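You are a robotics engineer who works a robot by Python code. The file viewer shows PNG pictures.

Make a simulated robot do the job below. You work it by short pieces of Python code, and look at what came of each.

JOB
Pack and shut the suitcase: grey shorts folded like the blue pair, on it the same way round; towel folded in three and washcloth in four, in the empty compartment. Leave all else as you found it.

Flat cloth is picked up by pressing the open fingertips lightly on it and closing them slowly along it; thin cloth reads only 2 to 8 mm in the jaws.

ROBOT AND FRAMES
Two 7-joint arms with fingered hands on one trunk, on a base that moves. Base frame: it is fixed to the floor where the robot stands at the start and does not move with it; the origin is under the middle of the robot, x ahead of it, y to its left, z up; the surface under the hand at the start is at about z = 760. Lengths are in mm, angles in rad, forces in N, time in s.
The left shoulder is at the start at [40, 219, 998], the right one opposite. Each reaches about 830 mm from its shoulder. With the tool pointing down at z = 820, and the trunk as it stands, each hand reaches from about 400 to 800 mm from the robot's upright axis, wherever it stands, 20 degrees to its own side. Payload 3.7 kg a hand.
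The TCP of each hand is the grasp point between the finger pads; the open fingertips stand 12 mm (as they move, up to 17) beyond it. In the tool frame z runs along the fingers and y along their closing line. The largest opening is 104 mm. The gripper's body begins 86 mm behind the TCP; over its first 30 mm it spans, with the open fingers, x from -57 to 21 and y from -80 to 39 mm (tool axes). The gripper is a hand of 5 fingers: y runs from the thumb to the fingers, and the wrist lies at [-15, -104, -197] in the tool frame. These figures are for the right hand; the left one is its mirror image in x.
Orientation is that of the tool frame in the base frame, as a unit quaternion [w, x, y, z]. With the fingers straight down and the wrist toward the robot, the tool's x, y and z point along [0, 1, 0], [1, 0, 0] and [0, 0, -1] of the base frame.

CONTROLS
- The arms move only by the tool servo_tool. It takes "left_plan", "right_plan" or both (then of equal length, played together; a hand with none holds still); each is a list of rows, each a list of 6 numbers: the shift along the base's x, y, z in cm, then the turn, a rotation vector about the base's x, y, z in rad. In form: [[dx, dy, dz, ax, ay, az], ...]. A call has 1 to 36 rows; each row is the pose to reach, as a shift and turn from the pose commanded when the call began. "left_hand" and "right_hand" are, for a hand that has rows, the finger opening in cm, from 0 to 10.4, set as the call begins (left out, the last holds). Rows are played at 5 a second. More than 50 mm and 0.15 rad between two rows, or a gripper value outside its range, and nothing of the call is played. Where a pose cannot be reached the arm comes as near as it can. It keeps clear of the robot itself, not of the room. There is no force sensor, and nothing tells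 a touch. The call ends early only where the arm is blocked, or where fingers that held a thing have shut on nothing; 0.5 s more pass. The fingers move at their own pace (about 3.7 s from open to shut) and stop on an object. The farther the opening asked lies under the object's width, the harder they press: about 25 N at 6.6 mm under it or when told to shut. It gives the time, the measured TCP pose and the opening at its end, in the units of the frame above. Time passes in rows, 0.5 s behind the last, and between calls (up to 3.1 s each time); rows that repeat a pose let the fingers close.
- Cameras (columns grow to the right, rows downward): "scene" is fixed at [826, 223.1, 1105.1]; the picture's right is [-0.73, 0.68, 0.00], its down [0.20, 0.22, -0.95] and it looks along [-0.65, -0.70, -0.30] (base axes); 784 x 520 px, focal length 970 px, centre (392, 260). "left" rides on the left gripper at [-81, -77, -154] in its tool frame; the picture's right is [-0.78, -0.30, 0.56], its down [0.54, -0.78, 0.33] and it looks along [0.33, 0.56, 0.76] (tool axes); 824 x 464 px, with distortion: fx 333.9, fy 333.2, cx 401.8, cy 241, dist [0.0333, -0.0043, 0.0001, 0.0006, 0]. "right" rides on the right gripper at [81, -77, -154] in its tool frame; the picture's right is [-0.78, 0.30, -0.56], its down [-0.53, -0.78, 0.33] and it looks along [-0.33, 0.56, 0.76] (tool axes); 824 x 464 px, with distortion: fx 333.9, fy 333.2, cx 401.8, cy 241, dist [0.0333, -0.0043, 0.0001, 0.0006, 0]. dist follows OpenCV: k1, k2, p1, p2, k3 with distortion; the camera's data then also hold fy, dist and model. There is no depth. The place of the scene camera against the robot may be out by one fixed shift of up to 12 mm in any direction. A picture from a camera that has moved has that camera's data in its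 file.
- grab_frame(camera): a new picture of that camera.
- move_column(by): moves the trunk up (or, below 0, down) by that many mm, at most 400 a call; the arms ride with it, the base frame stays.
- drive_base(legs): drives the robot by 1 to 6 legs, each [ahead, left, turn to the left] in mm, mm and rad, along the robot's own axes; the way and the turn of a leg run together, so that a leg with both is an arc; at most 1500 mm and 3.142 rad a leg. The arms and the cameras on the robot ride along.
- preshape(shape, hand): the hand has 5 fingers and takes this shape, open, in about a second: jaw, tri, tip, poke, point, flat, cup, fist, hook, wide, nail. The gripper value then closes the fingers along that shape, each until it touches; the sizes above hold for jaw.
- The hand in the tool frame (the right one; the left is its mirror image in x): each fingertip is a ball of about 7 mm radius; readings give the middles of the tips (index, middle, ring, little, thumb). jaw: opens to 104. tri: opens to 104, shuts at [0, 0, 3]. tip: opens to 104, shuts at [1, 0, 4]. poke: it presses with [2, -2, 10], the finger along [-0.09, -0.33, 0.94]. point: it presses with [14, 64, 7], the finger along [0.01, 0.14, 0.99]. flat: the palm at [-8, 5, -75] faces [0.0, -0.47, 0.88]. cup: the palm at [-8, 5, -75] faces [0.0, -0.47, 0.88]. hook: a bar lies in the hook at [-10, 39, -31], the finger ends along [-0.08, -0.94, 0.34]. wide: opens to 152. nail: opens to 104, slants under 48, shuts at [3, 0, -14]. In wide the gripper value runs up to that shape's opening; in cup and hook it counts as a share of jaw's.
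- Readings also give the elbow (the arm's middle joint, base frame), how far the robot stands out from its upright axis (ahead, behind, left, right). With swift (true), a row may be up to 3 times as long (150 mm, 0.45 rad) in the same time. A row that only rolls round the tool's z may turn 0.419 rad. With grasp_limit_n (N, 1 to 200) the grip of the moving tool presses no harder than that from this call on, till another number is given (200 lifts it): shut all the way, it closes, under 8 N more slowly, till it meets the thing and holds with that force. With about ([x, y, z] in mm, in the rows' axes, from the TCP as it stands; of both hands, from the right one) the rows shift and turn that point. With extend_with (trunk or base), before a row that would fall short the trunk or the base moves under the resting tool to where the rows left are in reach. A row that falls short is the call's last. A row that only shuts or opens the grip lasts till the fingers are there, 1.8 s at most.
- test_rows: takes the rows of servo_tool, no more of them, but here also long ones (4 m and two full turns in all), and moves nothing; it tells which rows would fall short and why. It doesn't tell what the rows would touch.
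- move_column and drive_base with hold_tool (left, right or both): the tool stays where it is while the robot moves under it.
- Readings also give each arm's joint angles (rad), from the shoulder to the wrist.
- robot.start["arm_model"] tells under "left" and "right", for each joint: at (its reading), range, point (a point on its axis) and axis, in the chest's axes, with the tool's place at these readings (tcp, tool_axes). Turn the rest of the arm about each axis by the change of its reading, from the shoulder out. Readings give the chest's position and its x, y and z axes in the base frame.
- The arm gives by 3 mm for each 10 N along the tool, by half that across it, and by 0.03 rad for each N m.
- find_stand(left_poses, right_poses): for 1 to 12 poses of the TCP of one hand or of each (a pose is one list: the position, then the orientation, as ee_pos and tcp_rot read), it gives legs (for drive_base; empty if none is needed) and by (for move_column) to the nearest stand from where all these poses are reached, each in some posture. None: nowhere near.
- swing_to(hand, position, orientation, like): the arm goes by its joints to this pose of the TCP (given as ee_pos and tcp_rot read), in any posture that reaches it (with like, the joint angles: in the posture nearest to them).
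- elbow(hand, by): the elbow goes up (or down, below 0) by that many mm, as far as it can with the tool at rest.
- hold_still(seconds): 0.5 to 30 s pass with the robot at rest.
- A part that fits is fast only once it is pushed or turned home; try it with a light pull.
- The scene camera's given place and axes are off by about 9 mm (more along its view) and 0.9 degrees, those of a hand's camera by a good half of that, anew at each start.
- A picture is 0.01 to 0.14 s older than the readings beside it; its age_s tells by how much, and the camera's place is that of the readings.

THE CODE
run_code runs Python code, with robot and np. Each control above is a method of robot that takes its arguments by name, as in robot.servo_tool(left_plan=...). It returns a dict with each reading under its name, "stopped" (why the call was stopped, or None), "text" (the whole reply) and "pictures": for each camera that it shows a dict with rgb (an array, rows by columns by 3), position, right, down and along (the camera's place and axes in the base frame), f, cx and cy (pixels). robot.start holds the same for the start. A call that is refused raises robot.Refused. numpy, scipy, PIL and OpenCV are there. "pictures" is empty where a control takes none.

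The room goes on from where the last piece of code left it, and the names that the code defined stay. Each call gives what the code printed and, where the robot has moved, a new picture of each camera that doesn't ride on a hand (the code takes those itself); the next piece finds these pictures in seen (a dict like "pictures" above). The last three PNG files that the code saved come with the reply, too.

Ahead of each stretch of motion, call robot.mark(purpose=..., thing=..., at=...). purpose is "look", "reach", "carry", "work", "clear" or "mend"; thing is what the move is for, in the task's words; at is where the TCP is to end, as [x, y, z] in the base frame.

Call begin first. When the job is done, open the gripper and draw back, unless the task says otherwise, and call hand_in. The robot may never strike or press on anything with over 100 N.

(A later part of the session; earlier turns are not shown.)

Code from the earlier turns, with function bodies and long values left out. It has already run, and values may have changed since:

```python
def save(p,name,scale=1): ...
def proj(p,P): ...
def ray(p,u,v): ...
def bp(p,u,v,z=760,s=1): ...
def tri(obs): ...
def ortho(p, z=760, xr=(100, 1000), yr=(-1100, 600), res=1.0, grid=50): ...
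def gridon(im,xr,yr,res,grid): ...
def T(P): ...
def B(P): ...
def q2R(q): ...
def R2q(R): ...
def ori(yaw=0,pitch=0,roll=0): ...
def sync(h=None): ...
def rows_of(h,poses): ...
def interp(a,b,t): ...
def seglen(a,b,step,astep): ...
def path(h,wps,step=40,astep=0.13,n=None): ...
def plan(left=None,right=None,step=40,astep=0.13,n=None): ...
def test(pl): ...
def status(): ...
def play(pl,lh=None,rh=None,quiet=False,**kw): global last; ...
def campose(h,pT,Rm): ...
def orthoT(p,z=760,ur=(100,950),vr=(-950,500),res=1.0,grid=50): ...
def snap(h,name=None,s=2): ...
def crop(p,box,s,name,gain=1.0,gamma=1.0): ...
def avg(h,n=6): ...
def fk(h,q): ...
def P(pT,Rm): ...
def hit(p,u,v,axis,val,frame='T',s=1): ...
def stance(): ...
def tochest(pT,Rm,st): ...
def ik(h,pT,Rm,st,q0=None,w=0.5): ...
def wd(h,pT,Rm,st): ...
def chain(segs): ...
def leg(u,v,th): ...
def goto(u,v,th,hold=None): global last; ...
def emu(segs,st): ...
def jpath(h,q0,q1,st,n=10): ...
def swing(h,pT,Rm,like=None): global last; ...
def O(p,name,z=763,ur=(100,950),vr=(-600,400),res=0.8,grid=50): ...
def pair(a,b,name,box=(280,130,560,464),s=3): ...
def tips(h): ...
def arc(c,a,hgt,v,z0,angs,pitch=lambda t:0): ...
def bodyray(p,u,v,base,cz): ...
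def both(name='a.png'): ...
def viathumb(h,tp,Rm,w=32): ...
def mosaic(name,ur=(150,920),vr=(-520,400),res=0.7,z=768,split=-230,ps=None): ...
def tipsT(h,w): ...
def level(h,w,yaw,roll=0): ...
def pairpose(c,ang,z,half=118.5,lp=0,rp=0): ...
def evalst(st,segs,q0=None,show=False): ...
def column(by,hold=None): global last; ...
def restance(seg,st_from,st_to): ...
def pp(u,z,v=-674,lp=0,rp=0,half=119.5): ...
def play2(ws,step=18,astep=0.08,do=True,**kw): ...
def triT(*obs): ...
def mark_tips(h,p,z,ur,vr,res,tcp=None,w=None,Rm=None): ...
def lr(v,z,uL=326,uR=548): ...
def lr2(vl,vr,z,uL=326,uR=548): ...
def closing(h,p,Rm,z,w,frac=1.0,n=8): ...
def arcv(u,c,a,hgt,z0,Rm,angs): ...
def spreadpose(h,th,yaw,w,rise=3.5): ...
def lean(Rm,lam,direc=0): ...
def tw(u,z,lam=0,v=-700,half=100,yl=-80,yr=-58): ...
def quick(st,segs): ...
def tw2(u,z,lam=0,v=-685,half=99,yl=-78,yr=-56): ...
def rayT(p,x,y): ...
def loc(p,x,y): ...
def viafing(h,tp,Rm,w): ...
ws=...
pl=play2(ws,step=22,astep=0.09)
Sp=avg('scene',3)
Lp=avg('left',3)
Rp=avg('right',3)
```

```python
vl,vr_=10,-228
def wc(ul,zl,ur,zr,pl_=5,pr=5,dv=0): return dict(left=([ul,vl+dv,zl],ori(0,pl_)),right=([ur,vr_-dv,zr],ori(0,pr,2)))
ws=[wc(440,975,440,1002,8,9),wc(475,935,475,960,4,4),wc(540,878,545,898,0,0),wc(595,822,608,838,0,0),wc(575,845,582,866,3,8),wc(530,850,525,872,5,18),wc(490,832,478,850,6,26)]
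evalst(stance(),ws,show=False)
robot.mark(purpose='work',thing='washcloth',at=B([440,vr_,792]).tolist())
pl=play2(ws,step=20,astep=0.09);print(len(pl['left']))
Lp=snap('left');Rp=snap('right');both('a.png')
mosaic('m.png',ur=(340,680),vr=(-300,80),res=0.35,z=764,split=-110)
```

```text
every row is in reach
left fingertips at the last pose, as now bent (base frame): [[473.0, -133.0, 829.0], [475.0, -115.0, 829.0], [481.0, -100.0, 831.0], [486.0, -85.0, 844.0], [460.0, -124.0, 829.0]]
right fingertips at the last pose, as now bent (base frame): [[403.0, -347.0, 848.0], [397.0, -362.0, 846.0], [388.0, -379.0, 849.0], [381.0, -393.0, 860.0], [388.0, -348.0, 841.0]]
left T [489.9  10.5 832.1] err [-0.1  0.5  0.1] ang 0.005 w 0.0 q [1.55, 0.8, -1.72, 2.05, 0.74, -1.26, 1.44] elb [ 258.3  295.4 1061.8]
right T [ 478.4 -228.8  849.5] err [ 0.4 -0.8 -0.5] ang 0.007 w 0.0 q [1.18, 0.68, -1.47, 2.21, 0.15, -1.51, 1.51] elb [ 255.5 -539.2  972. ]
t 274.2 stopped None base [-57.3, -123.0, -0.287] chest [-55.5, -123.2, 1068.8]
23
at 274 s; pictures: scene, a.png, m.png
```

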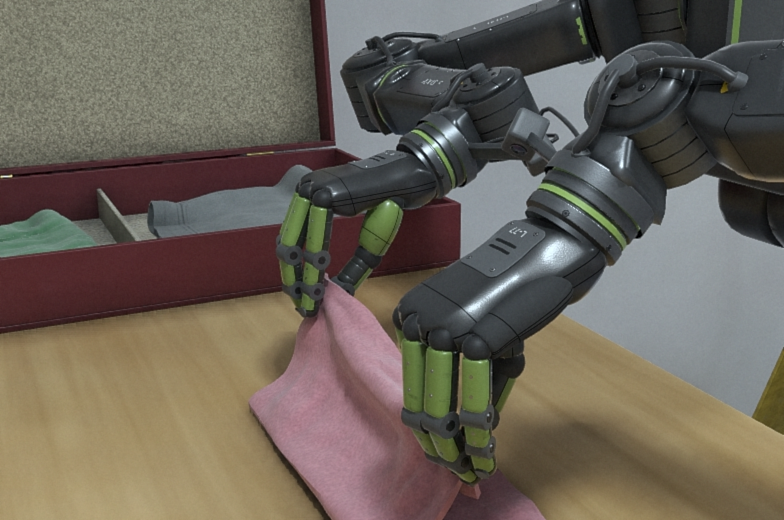

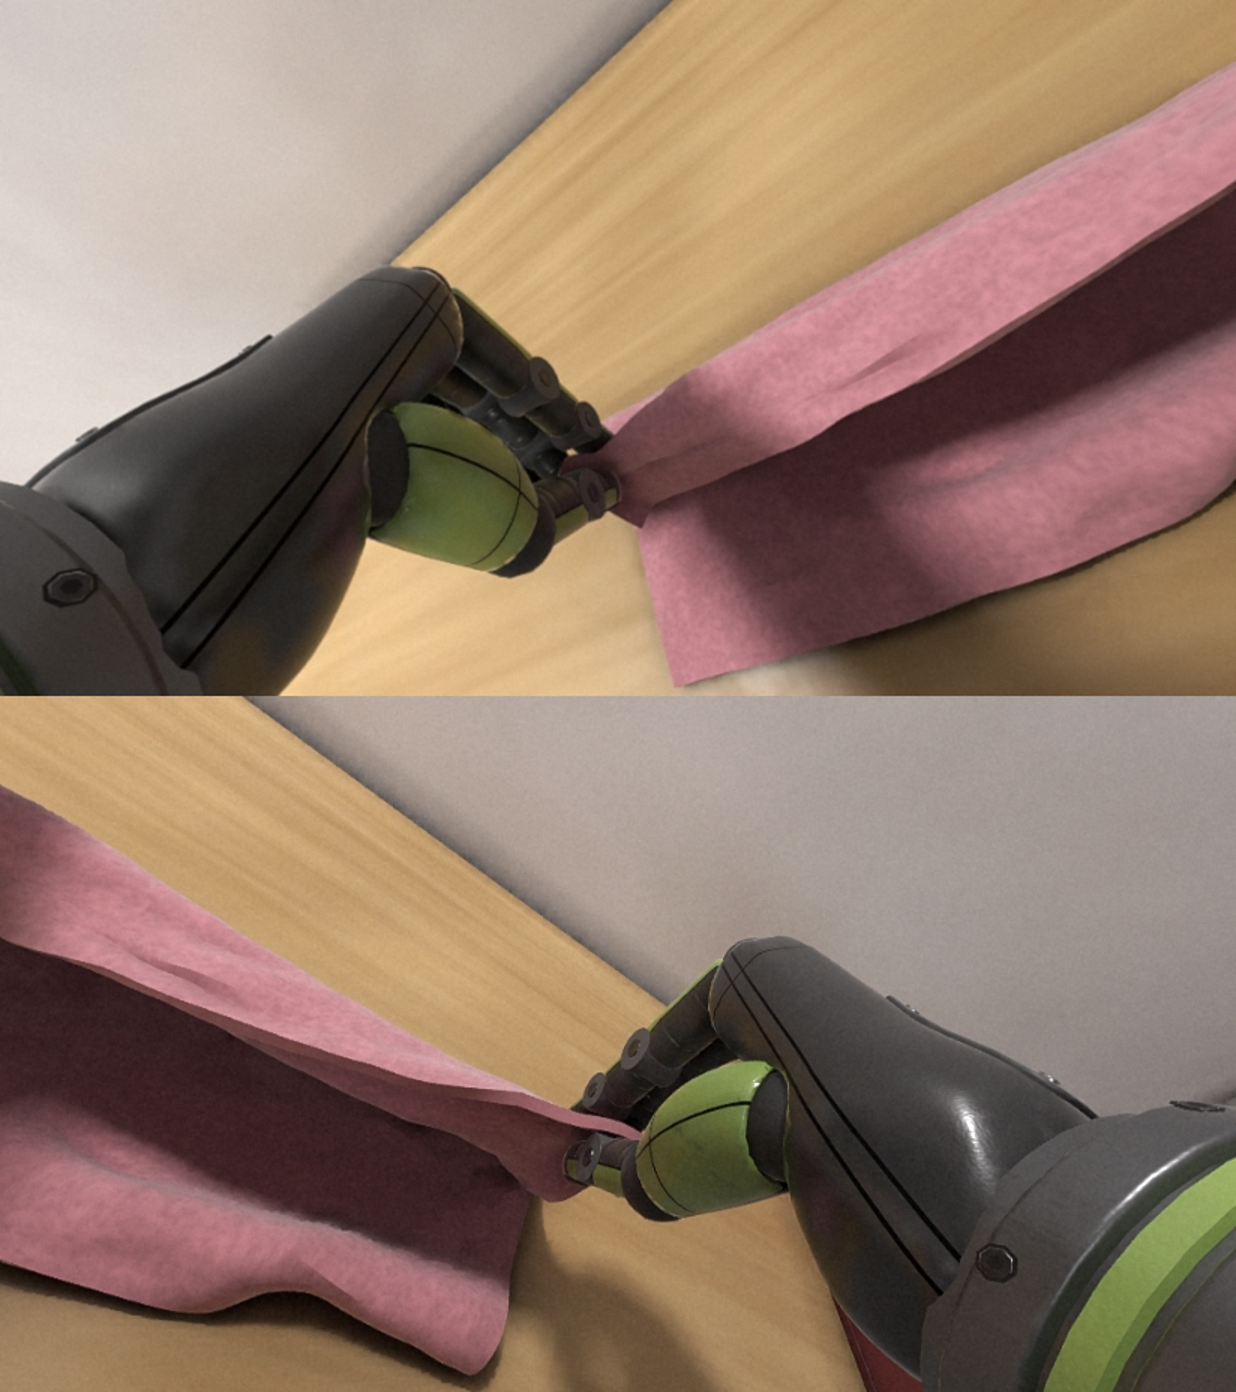

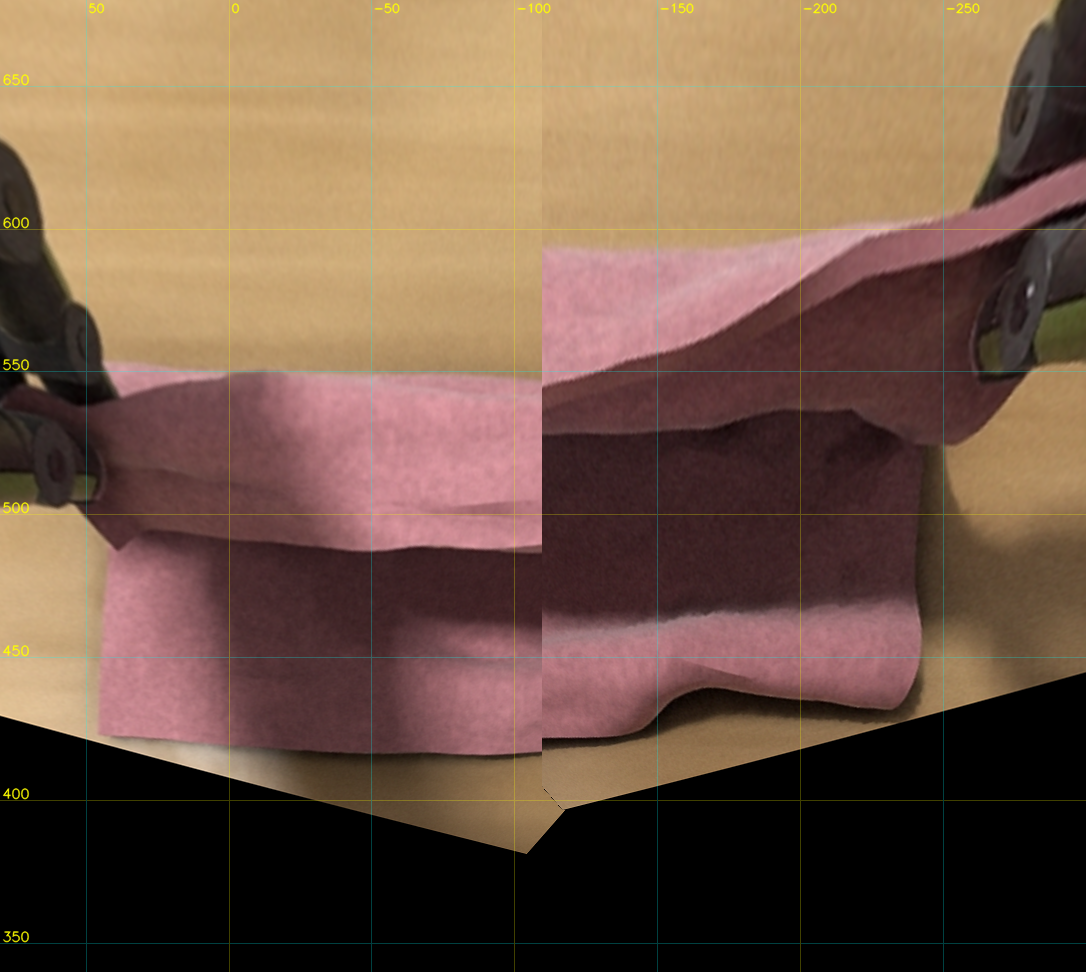

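```python
Rp=avg('right',6);Lp=avg('left',4);crop(Rp,(0,300,400,464),3.5,'a.png',1.3);crop(Lp,(600,220,824,420),4,'b.png',1.3)
```

```text
at 274 s; pictures: a.png, b.png
```

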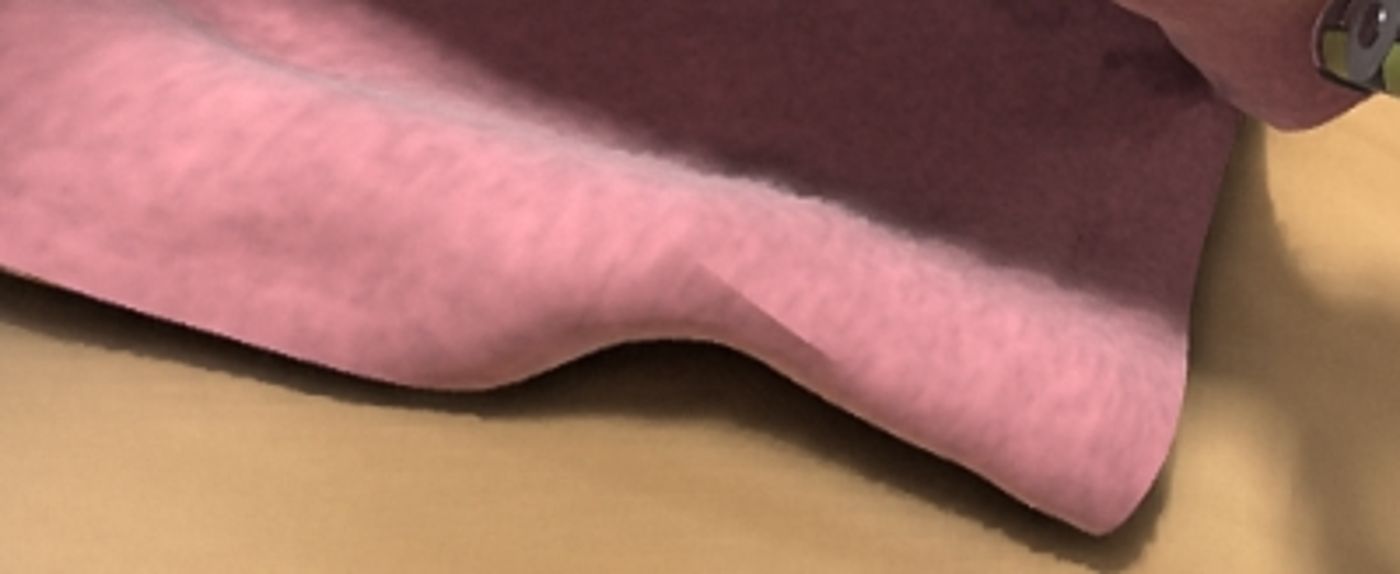

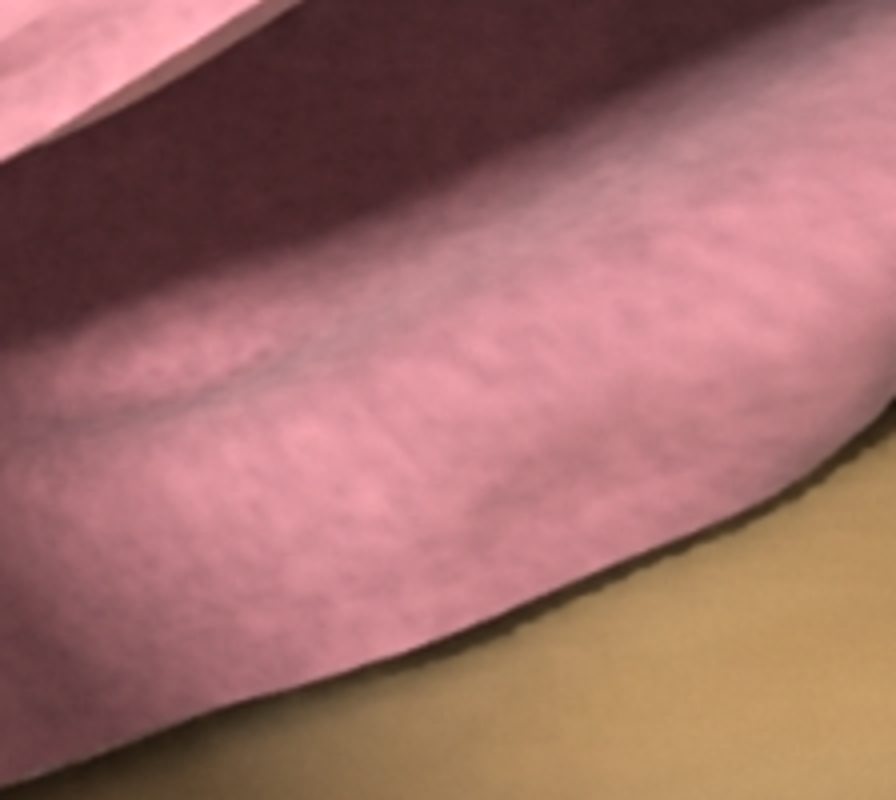

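```python
vl,vr_=14,-226
ws=[wc(560,842,562,858,6,16),wc(635,808,650,824,8,14),wc(692,792,716,806,14,18)]
print(quick(stance(),ws))
robot.mark(purpose='mend',thing='washcloth',at=B([716,vr_,806]).tolist())
pl=play2(ws,step=18,astep=0.09);print(len(pl['left']))
Lp=snap('left');Rp=snap('right');both('a.png')
```

```text
[[422, 495, 539], [408, 503, 561]]
every row is in reach
left fingertips at the last pose, as now bent (base frame): [[669.0, -185.0, 788.0], [671.0, -167.0, 789.0], [677.0, -152.0, 791.0], [680.0, -137.0, 804.0], [656.0, -176.0, 787.0]]
right fingertips at the last pose, as now bent (base frame): [[632.0, -411.0, 803.0], [626.0, -426.0, 802.0], [617.0, -443.0, 805.0], [611.0, -457.0, 817.0], [617.0, -413.0, 799.0]]
left T [691.7  14.3 792.2] err [-0.3  0.3  0.2] ang 0.003 w 0.0 q [1.44, 0.45, -1.71, 1.15, 0.72, -0.78, 1.15] elb [ 313.1  202.9 1027. ]
right T [ 715.3 -226.3  806.6] err [-0.7 -0.3  0.6] ang 0.005 w 0.0 q [1.29, 0.27, -1.39, 0.99, 0.53, -0.83, 1.04] elb [ 316.8 -419.6  987.2]
t 277.7 stopped None base [-57.3, -123.0, -0.287] chest [-54.4, -123.6, 1069.1]
14
at 278 s; pictures: scene, a.png
```

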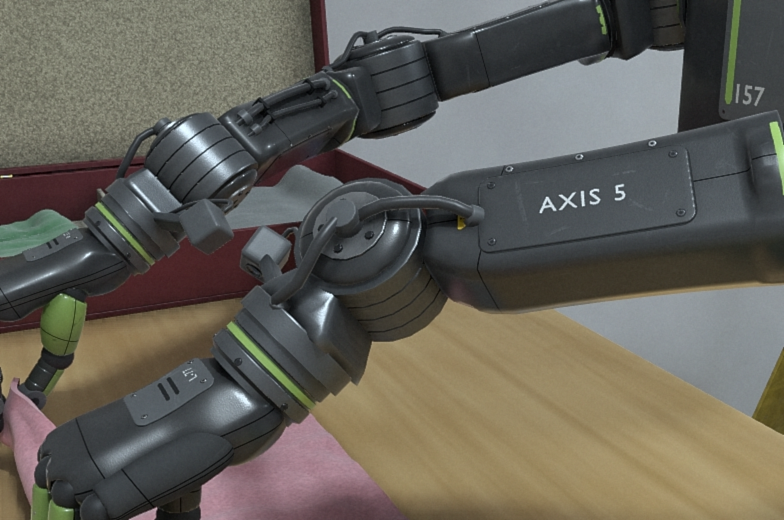

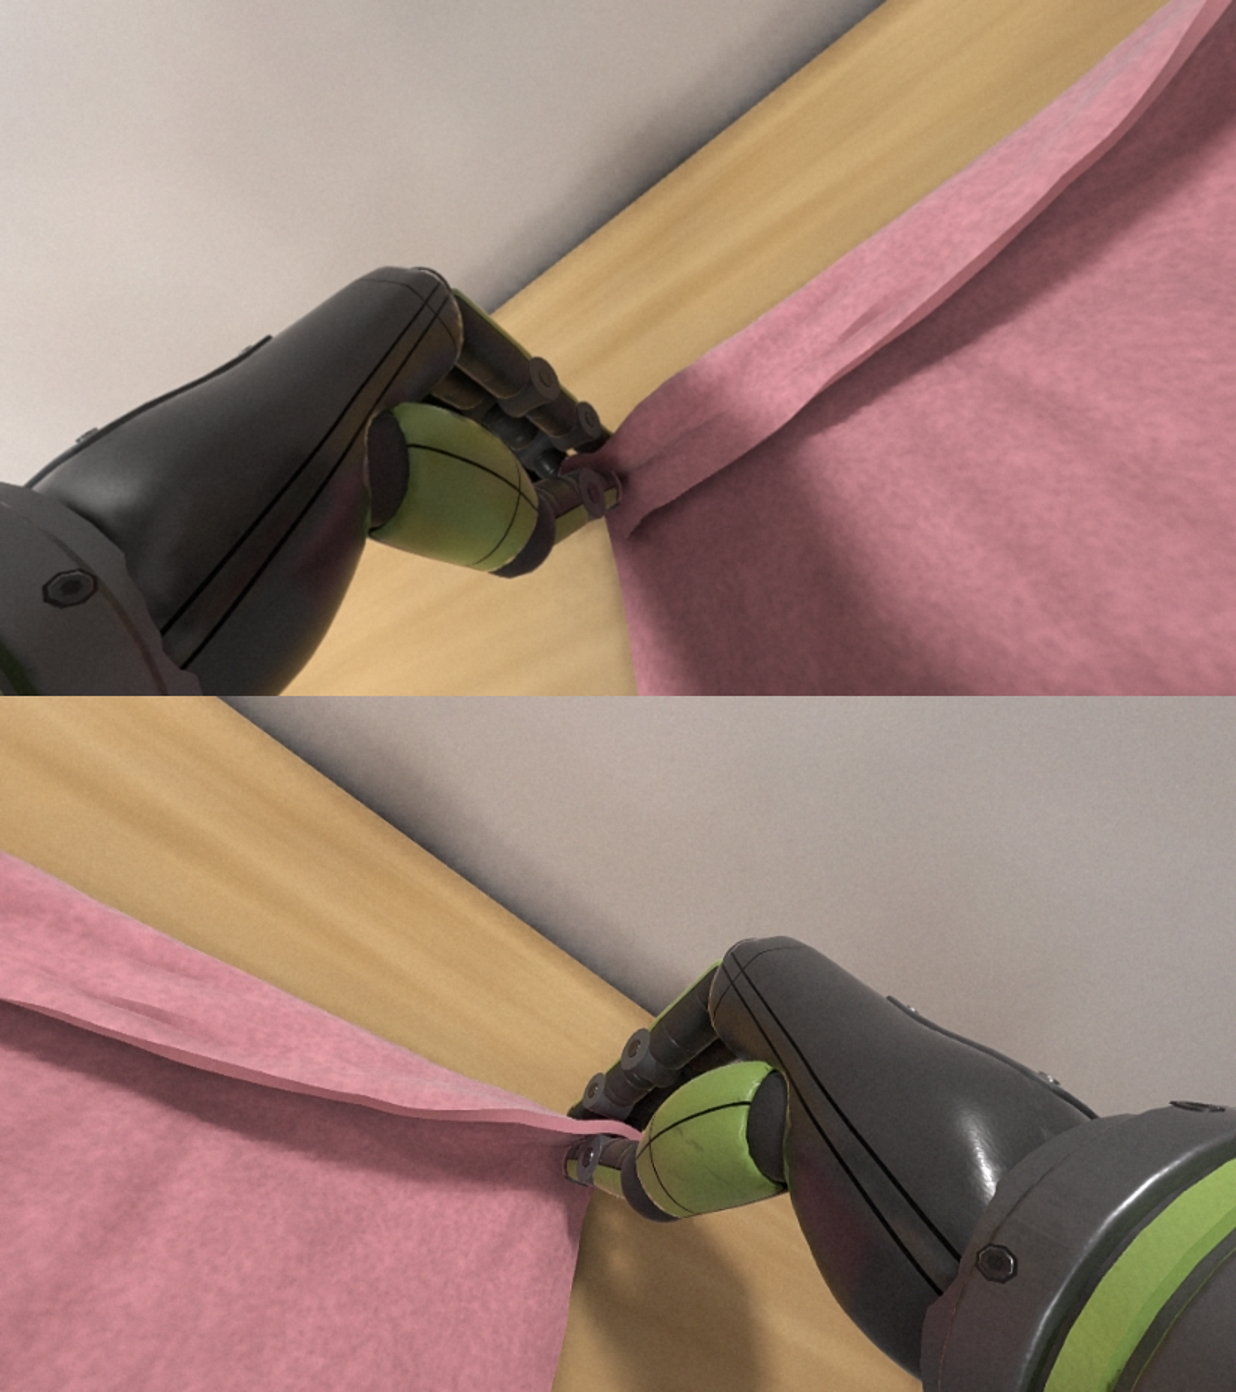

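```python
Sp=seen['scene']
for q in[(316,416),(360,465),(405,517)]: print(hit(Sp,q[0]-12,q[1]-11,2,763).round())
robot.mark(purpose='work',thing='washcloth',at=B([515,vr_,792]).tolist())
ws=[wc(670,822,686,838,10,20),wc(620,845,622,864,7,24),wc(575,840,566,858,6,27),wc(556,826,542,842,6,28)]
pl=play2(ws,step=18,astep=0.09);print(len(pl['left']))
Lp=snap('left');Rp=snap('right');both('a.png')
mosaic('m.png',ur=(400,740),vr=(-300,80),res=0.35,z=764,split=-110)
```

```text
[ 478. -219.  763.]
[ 479. -130.  763.]
[481. -53. 763.]
every row is in reach
left fingertips at the last pose, as now bent (base frame): [[537.0, -148.0, 822.0], [540.0, -129.0, 823.0], [546.0, -114.0, 825.0], [551.0, -100.0, 838.0], [526.0, -138.0, 823.0]]
right fingertips at the last pose, as now bent (base frame): [[466.0, -363.0, 840.0], [459.0, -378.0, 838.0], [450.0, -395.0, 841.0], [442.0, -409.0, 852.0], [450.0, -364.0, 833.0]]
left T [556.1  13.5 825.6] err [ 0.1 -0.5 -0.4] ang 0.006 w 0.0 q [1.55, 0.71, -1.73, 1.77, 0.79, -1.11, 1.32] elb [ 275.7  274.2 1062. ]
right T [ 541.3 -226.9  841.5] err [-0.7 -0.9 -0.5] ang 0.003 w 0.0 q [1.16, 0.63, -1.43, 1.98, 0.11, -1.34, 1.46] elb [ 263.2 -525.6  965.1]
t 280.7 stopped None base [-57.3, -123.0, -0.287] chest [-55.3, -123.1, 1069.3]
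12
at 281 s; pictures: scene, a.png, m.png
```

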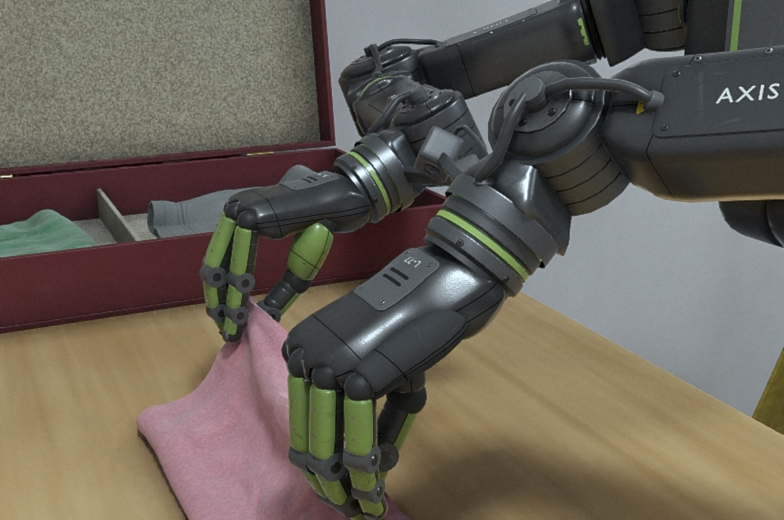

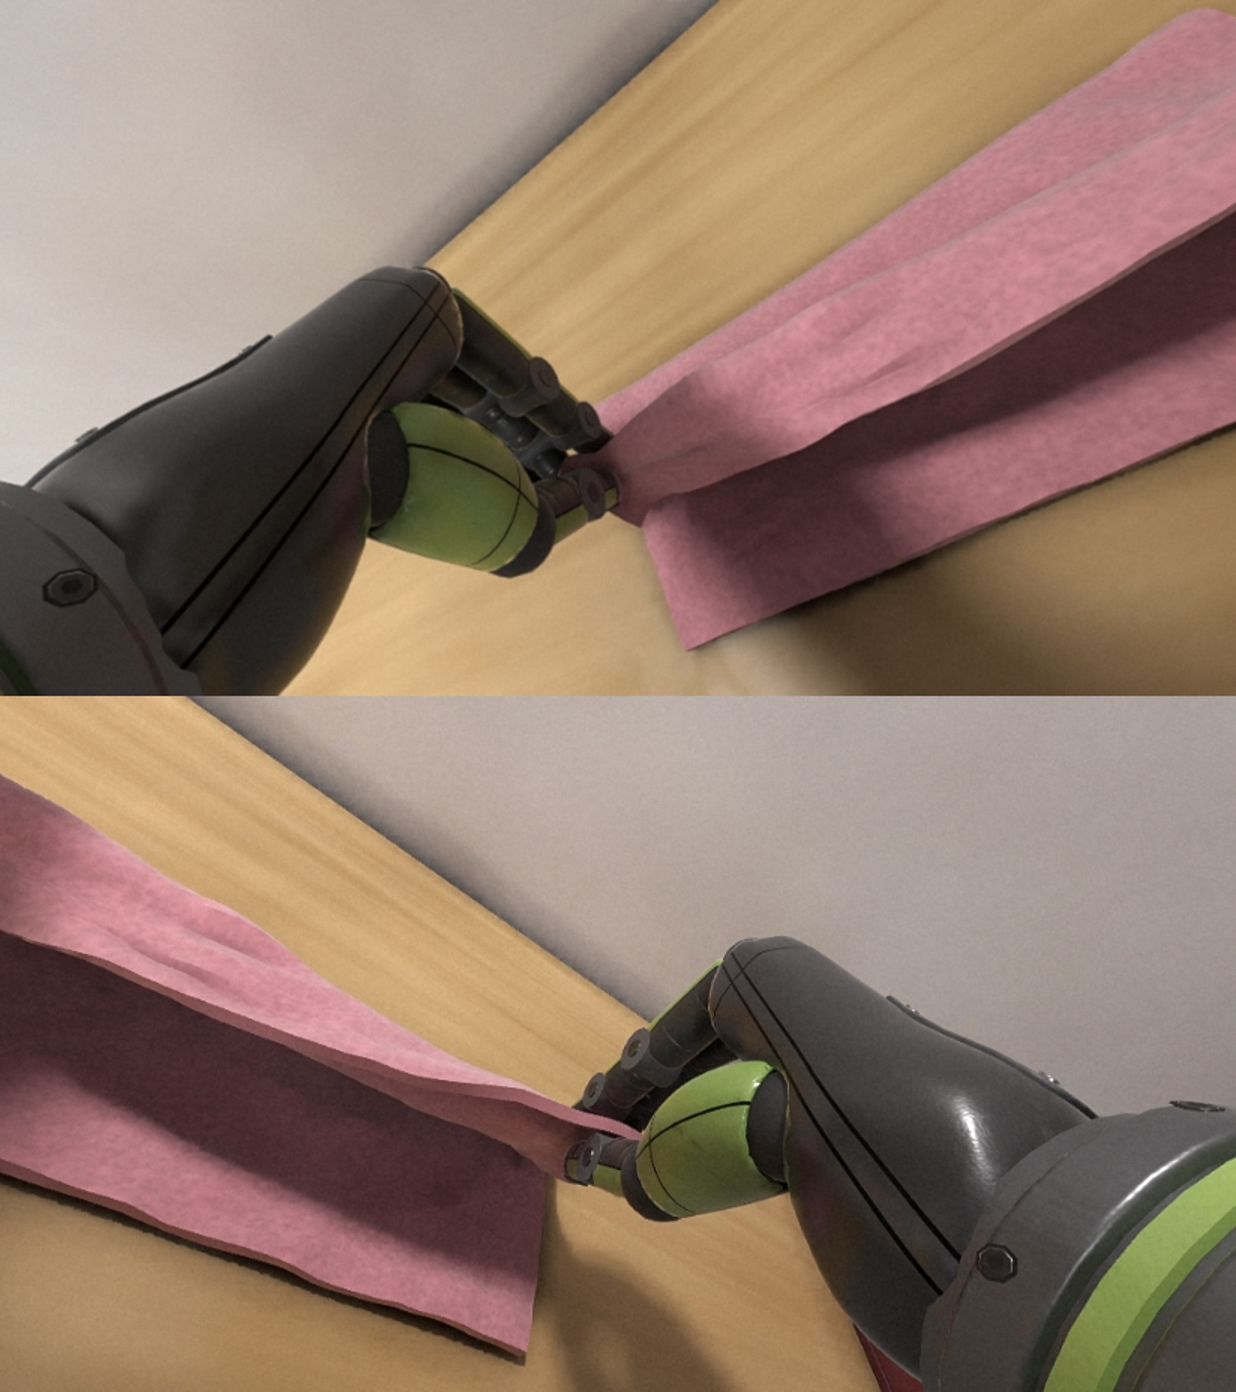

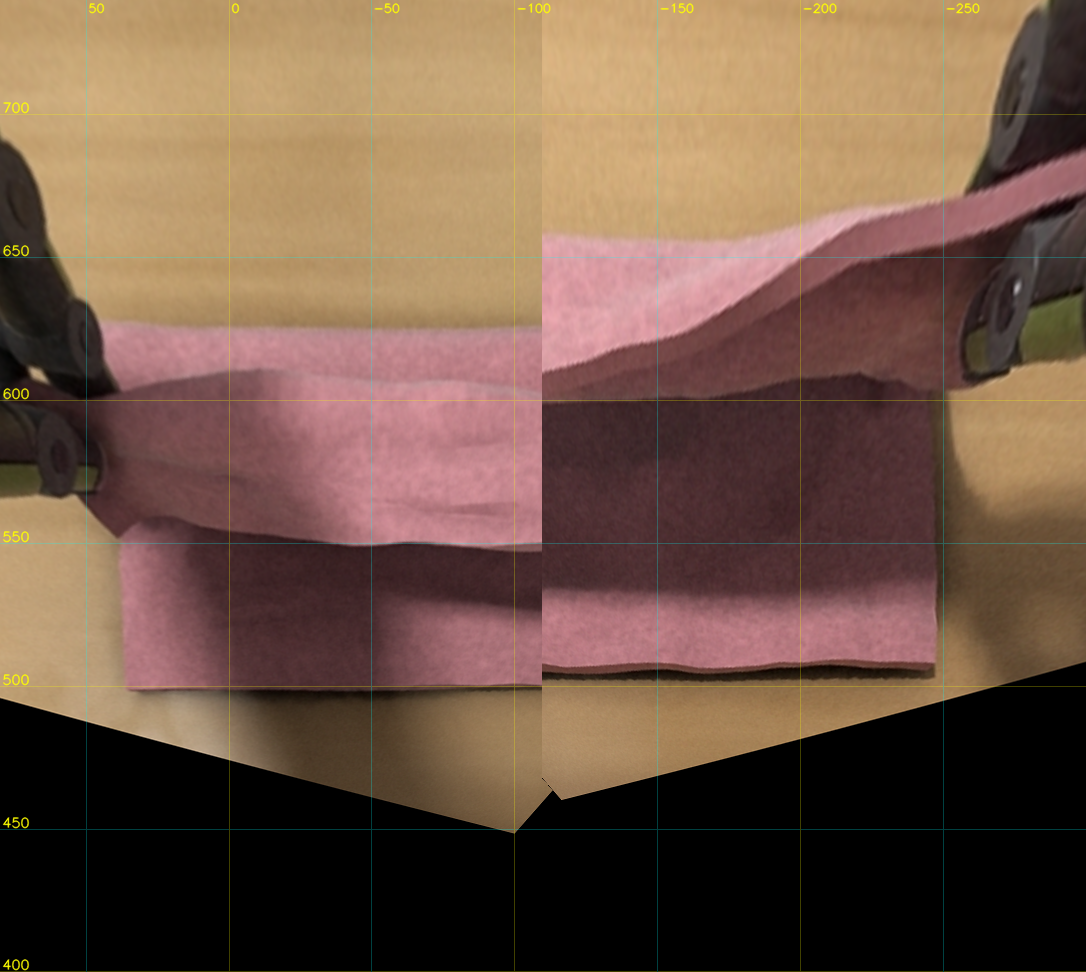

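```python
vl,vr_=16,-225
ws=[wc(578,812,564,828,4,25),wc(576,792,560,806,2,22),wc(567,776,549,789,0.5,20)]
pl=play2(ws,step=12,astep=0.09);print(len(pl['left']))
Lp=snap('left');Rp=snap('right');both('a.png')
Sp=seen['scene'];crop(Sp,(60,300,460,520),3,'s.png')
```

```text
every row is in reach
left fingertips at the last pose, as now bent (base frame): [[548.0, -149.0, 772.0], [551.0, -130.0, 773.0], [557.0, -115.0, 775.0], [563.0, -101.0, 788.0], [535.0, -139.0, 774.0]]
right fingertips at the last pose, as now bent (base frame): [[472.0, -364.0, 786.0], [466.0, -378.0, 785.0], [457.0, -396.0, 788.0], [451.0, -410.0, 799.0], [457.0, -365.0, 782.0]]
left T [566.6  15.5 777. ] err [-0.4 -0.5  1. ] ang 0.002 w 0.0 q [1.5, 0.64, -1.77, 1.61, 0.86, -1.03, 1.24] elb [ 286.8  257.7 1045. ]
right T [ 548.6 -226.   789.8] err [-0.4 -1.   0.8] ang 0.007 w 0.0 q [1.14, 0.59, -1.46, 1.85, 0.22, -1.25, 1.44] elb [ 265.2 -515.5  956.1]
t 282.5 stopped None base [-57.3, -123.0, -0.287] chest [-55.2, -123.3, 1068.0]
6
at 282 s; pictures: scene, a.png, s.png
```

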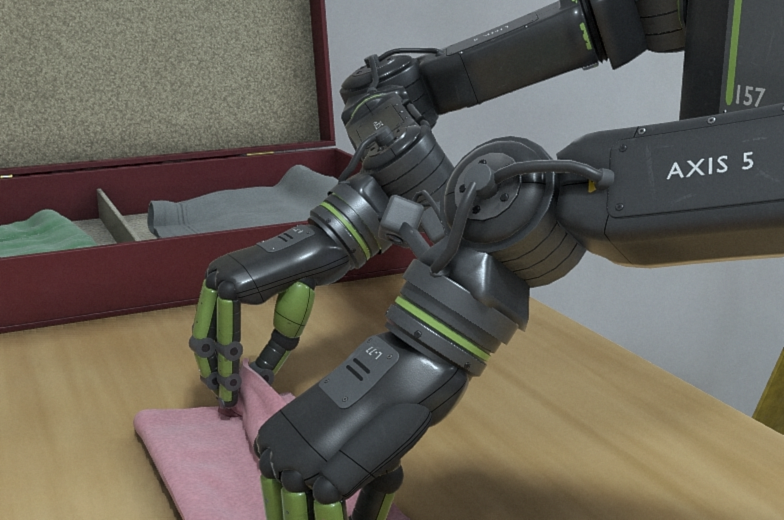

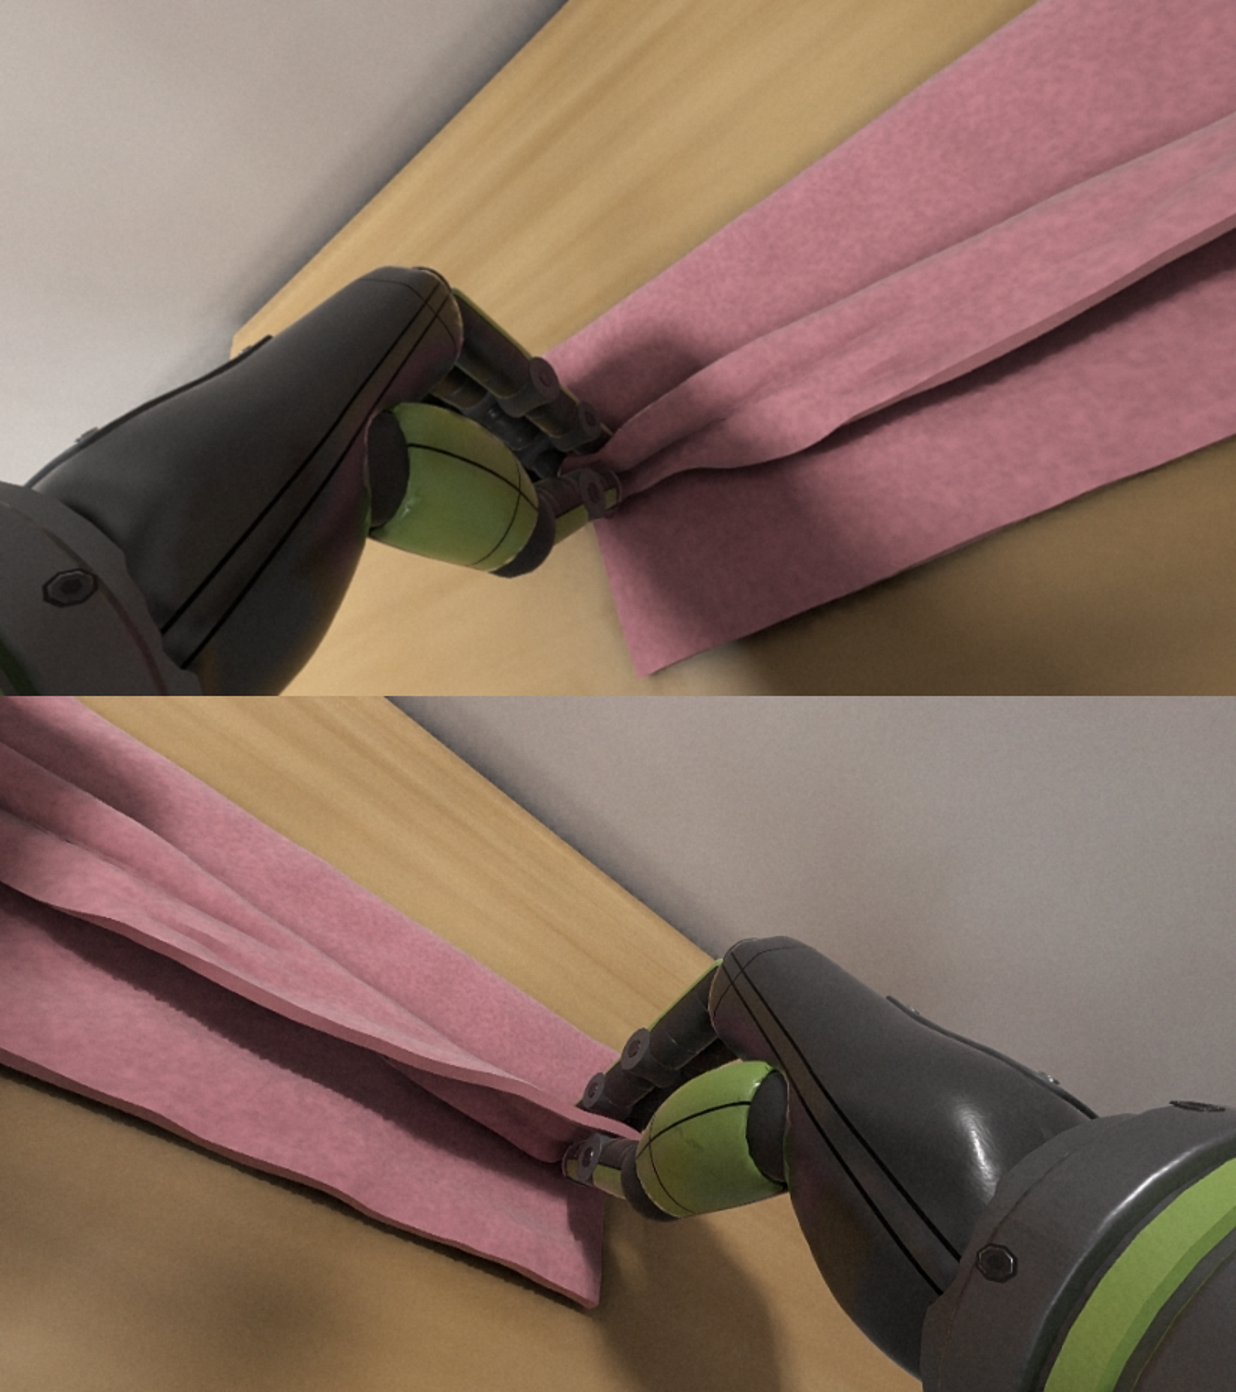

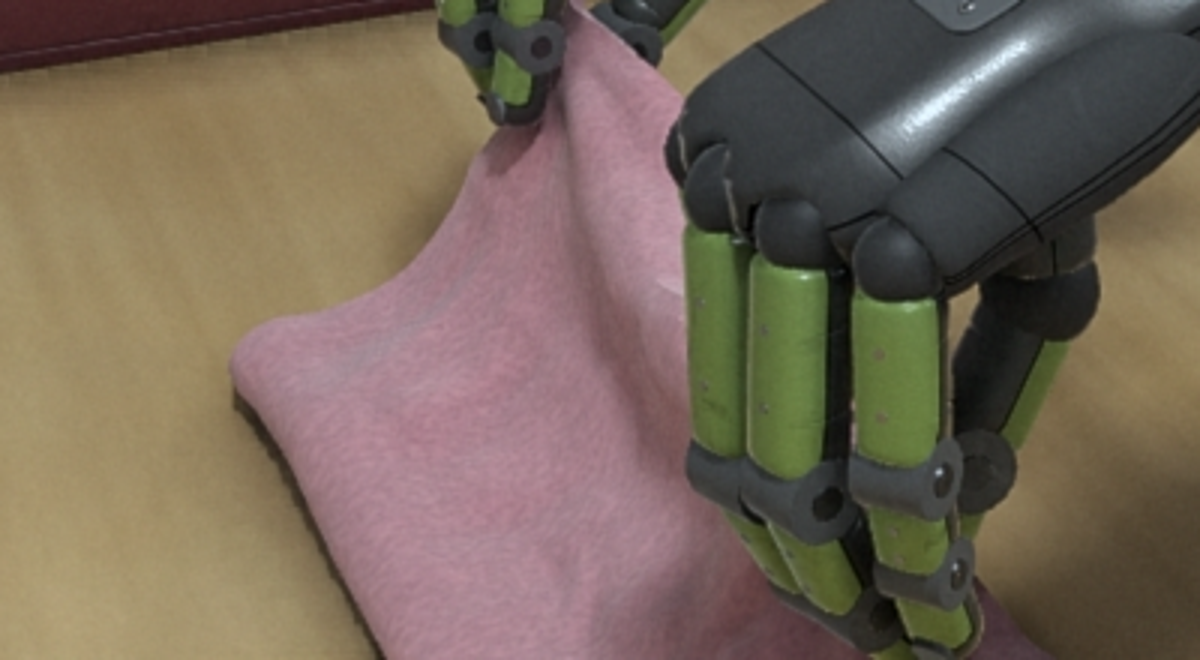

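```python
Lp=avg('left',8);Rp=avg('right',4);crop(Lp,(340,240,600,400),5,'a.png',2.0)
mosaic('m.png',ur=(440,700),vr=(-300,80),res=0.35,z=770,split=-110)
```

```text
at 282 s; pictures: a.png, m.png
```

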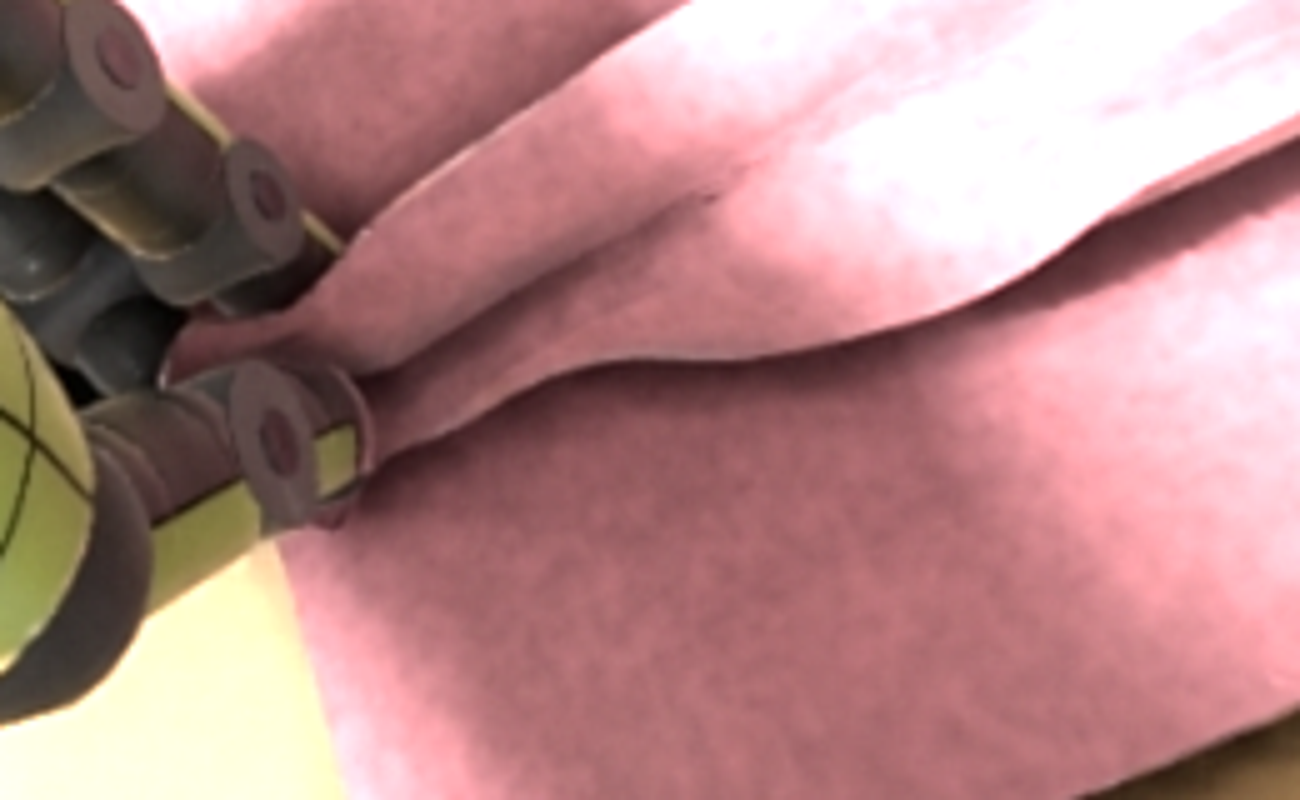

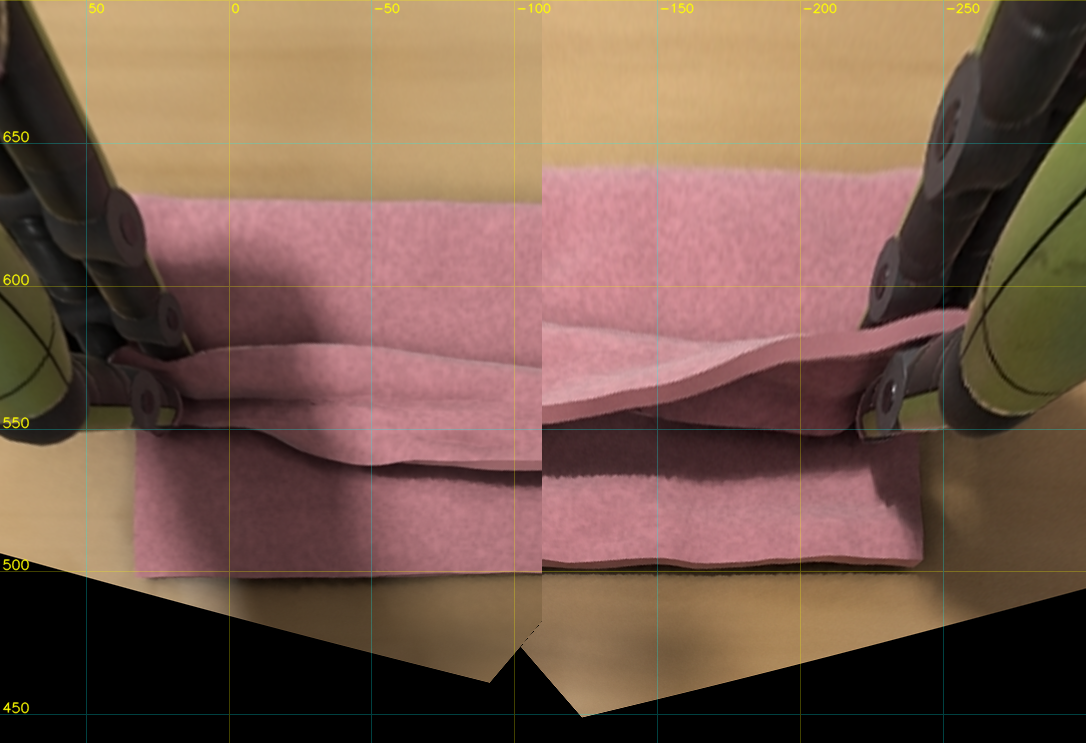

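```python
robot.mark(purpose='clear',thing='washcloth',at=B([470,-235,900]).tolist())
Rl=ori(0,1)
Lr=[(B([567-22*min(1,(i+1)/8),16,775]),Rl) for i in range(10)]
Rr=[(B([549-15*(i+1)/5,-225,790+0.4*(i+1)]),ori(0,20-2.4*(i+1),2)) for i in range(5)]+[(B([534-11*(i+1),-225,791]),ori(0,8,2)) for i in range(5)]
pl={'left':Lr,'right':Rr}
for a,b,t in[([544,16,790],[472,-227,806],0.1),([540,14,820],[468,-230,835],0.4),([534,8,855],[468,-234,868],0.7),([528,0,885],[470,-240,895],1)]:
    pl['left'].append((B(a),ori(0,1+4*t)));pl['right'].append((B(b),ori(0,8-3*t,2)))
r=test(pl)
if 'every row is in reach' in r['text']: play(pl,lh=45,rh=30)
Lp=avg('left',3);Rp=avg('right',3);both('a.png')
mosaic('m.png',ur=(440,700),vr=(-300,80),res=0.35,z=770,split=-110)
```

```text
every row is in reach
left fingertips at the last pose, as now bent (base frame): [[507.0, -154.0, 881.0], [509.0, -135.0, 882.0], [515.0, -120.0, 884.0], [520.0, -106.0, 897.0], [494.0, -144.0, 882.0]]
right fingertips at the last pose, as now bent (base frame): [[391.0, -356.0, 891.0], [385.0, -371.0, 890.0], [377.0, -388.0, 894.0], [374.0, -403.0, 906.0], [374.0, -357.0, 890.0]]
left T [528.2  -0.  885.2] err [ 0.2 -0.   0.2] ang 0.005 w 44.7 q [1.67, 0.72, -1.68, 1.89, 0.92, -1.26, 1.32] elb [ 273.   276.5 1092.9]
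right T [ 470.1 -240.4  895.4] err [ 0.1 -0.4  0.4] ang 0.003 w 30.2 q [1.36, 0.68, -1.28, 2.09, 0.79, -1.57, 1.31] elb [ 270.3 -539.2 1023. ]
t 285.9 stopped None base [-57.3, -123.0, -0.287] chest [-55.2, -123.2, 1069.9]
at 286 s; pictures: scene, a.png, m.png
```

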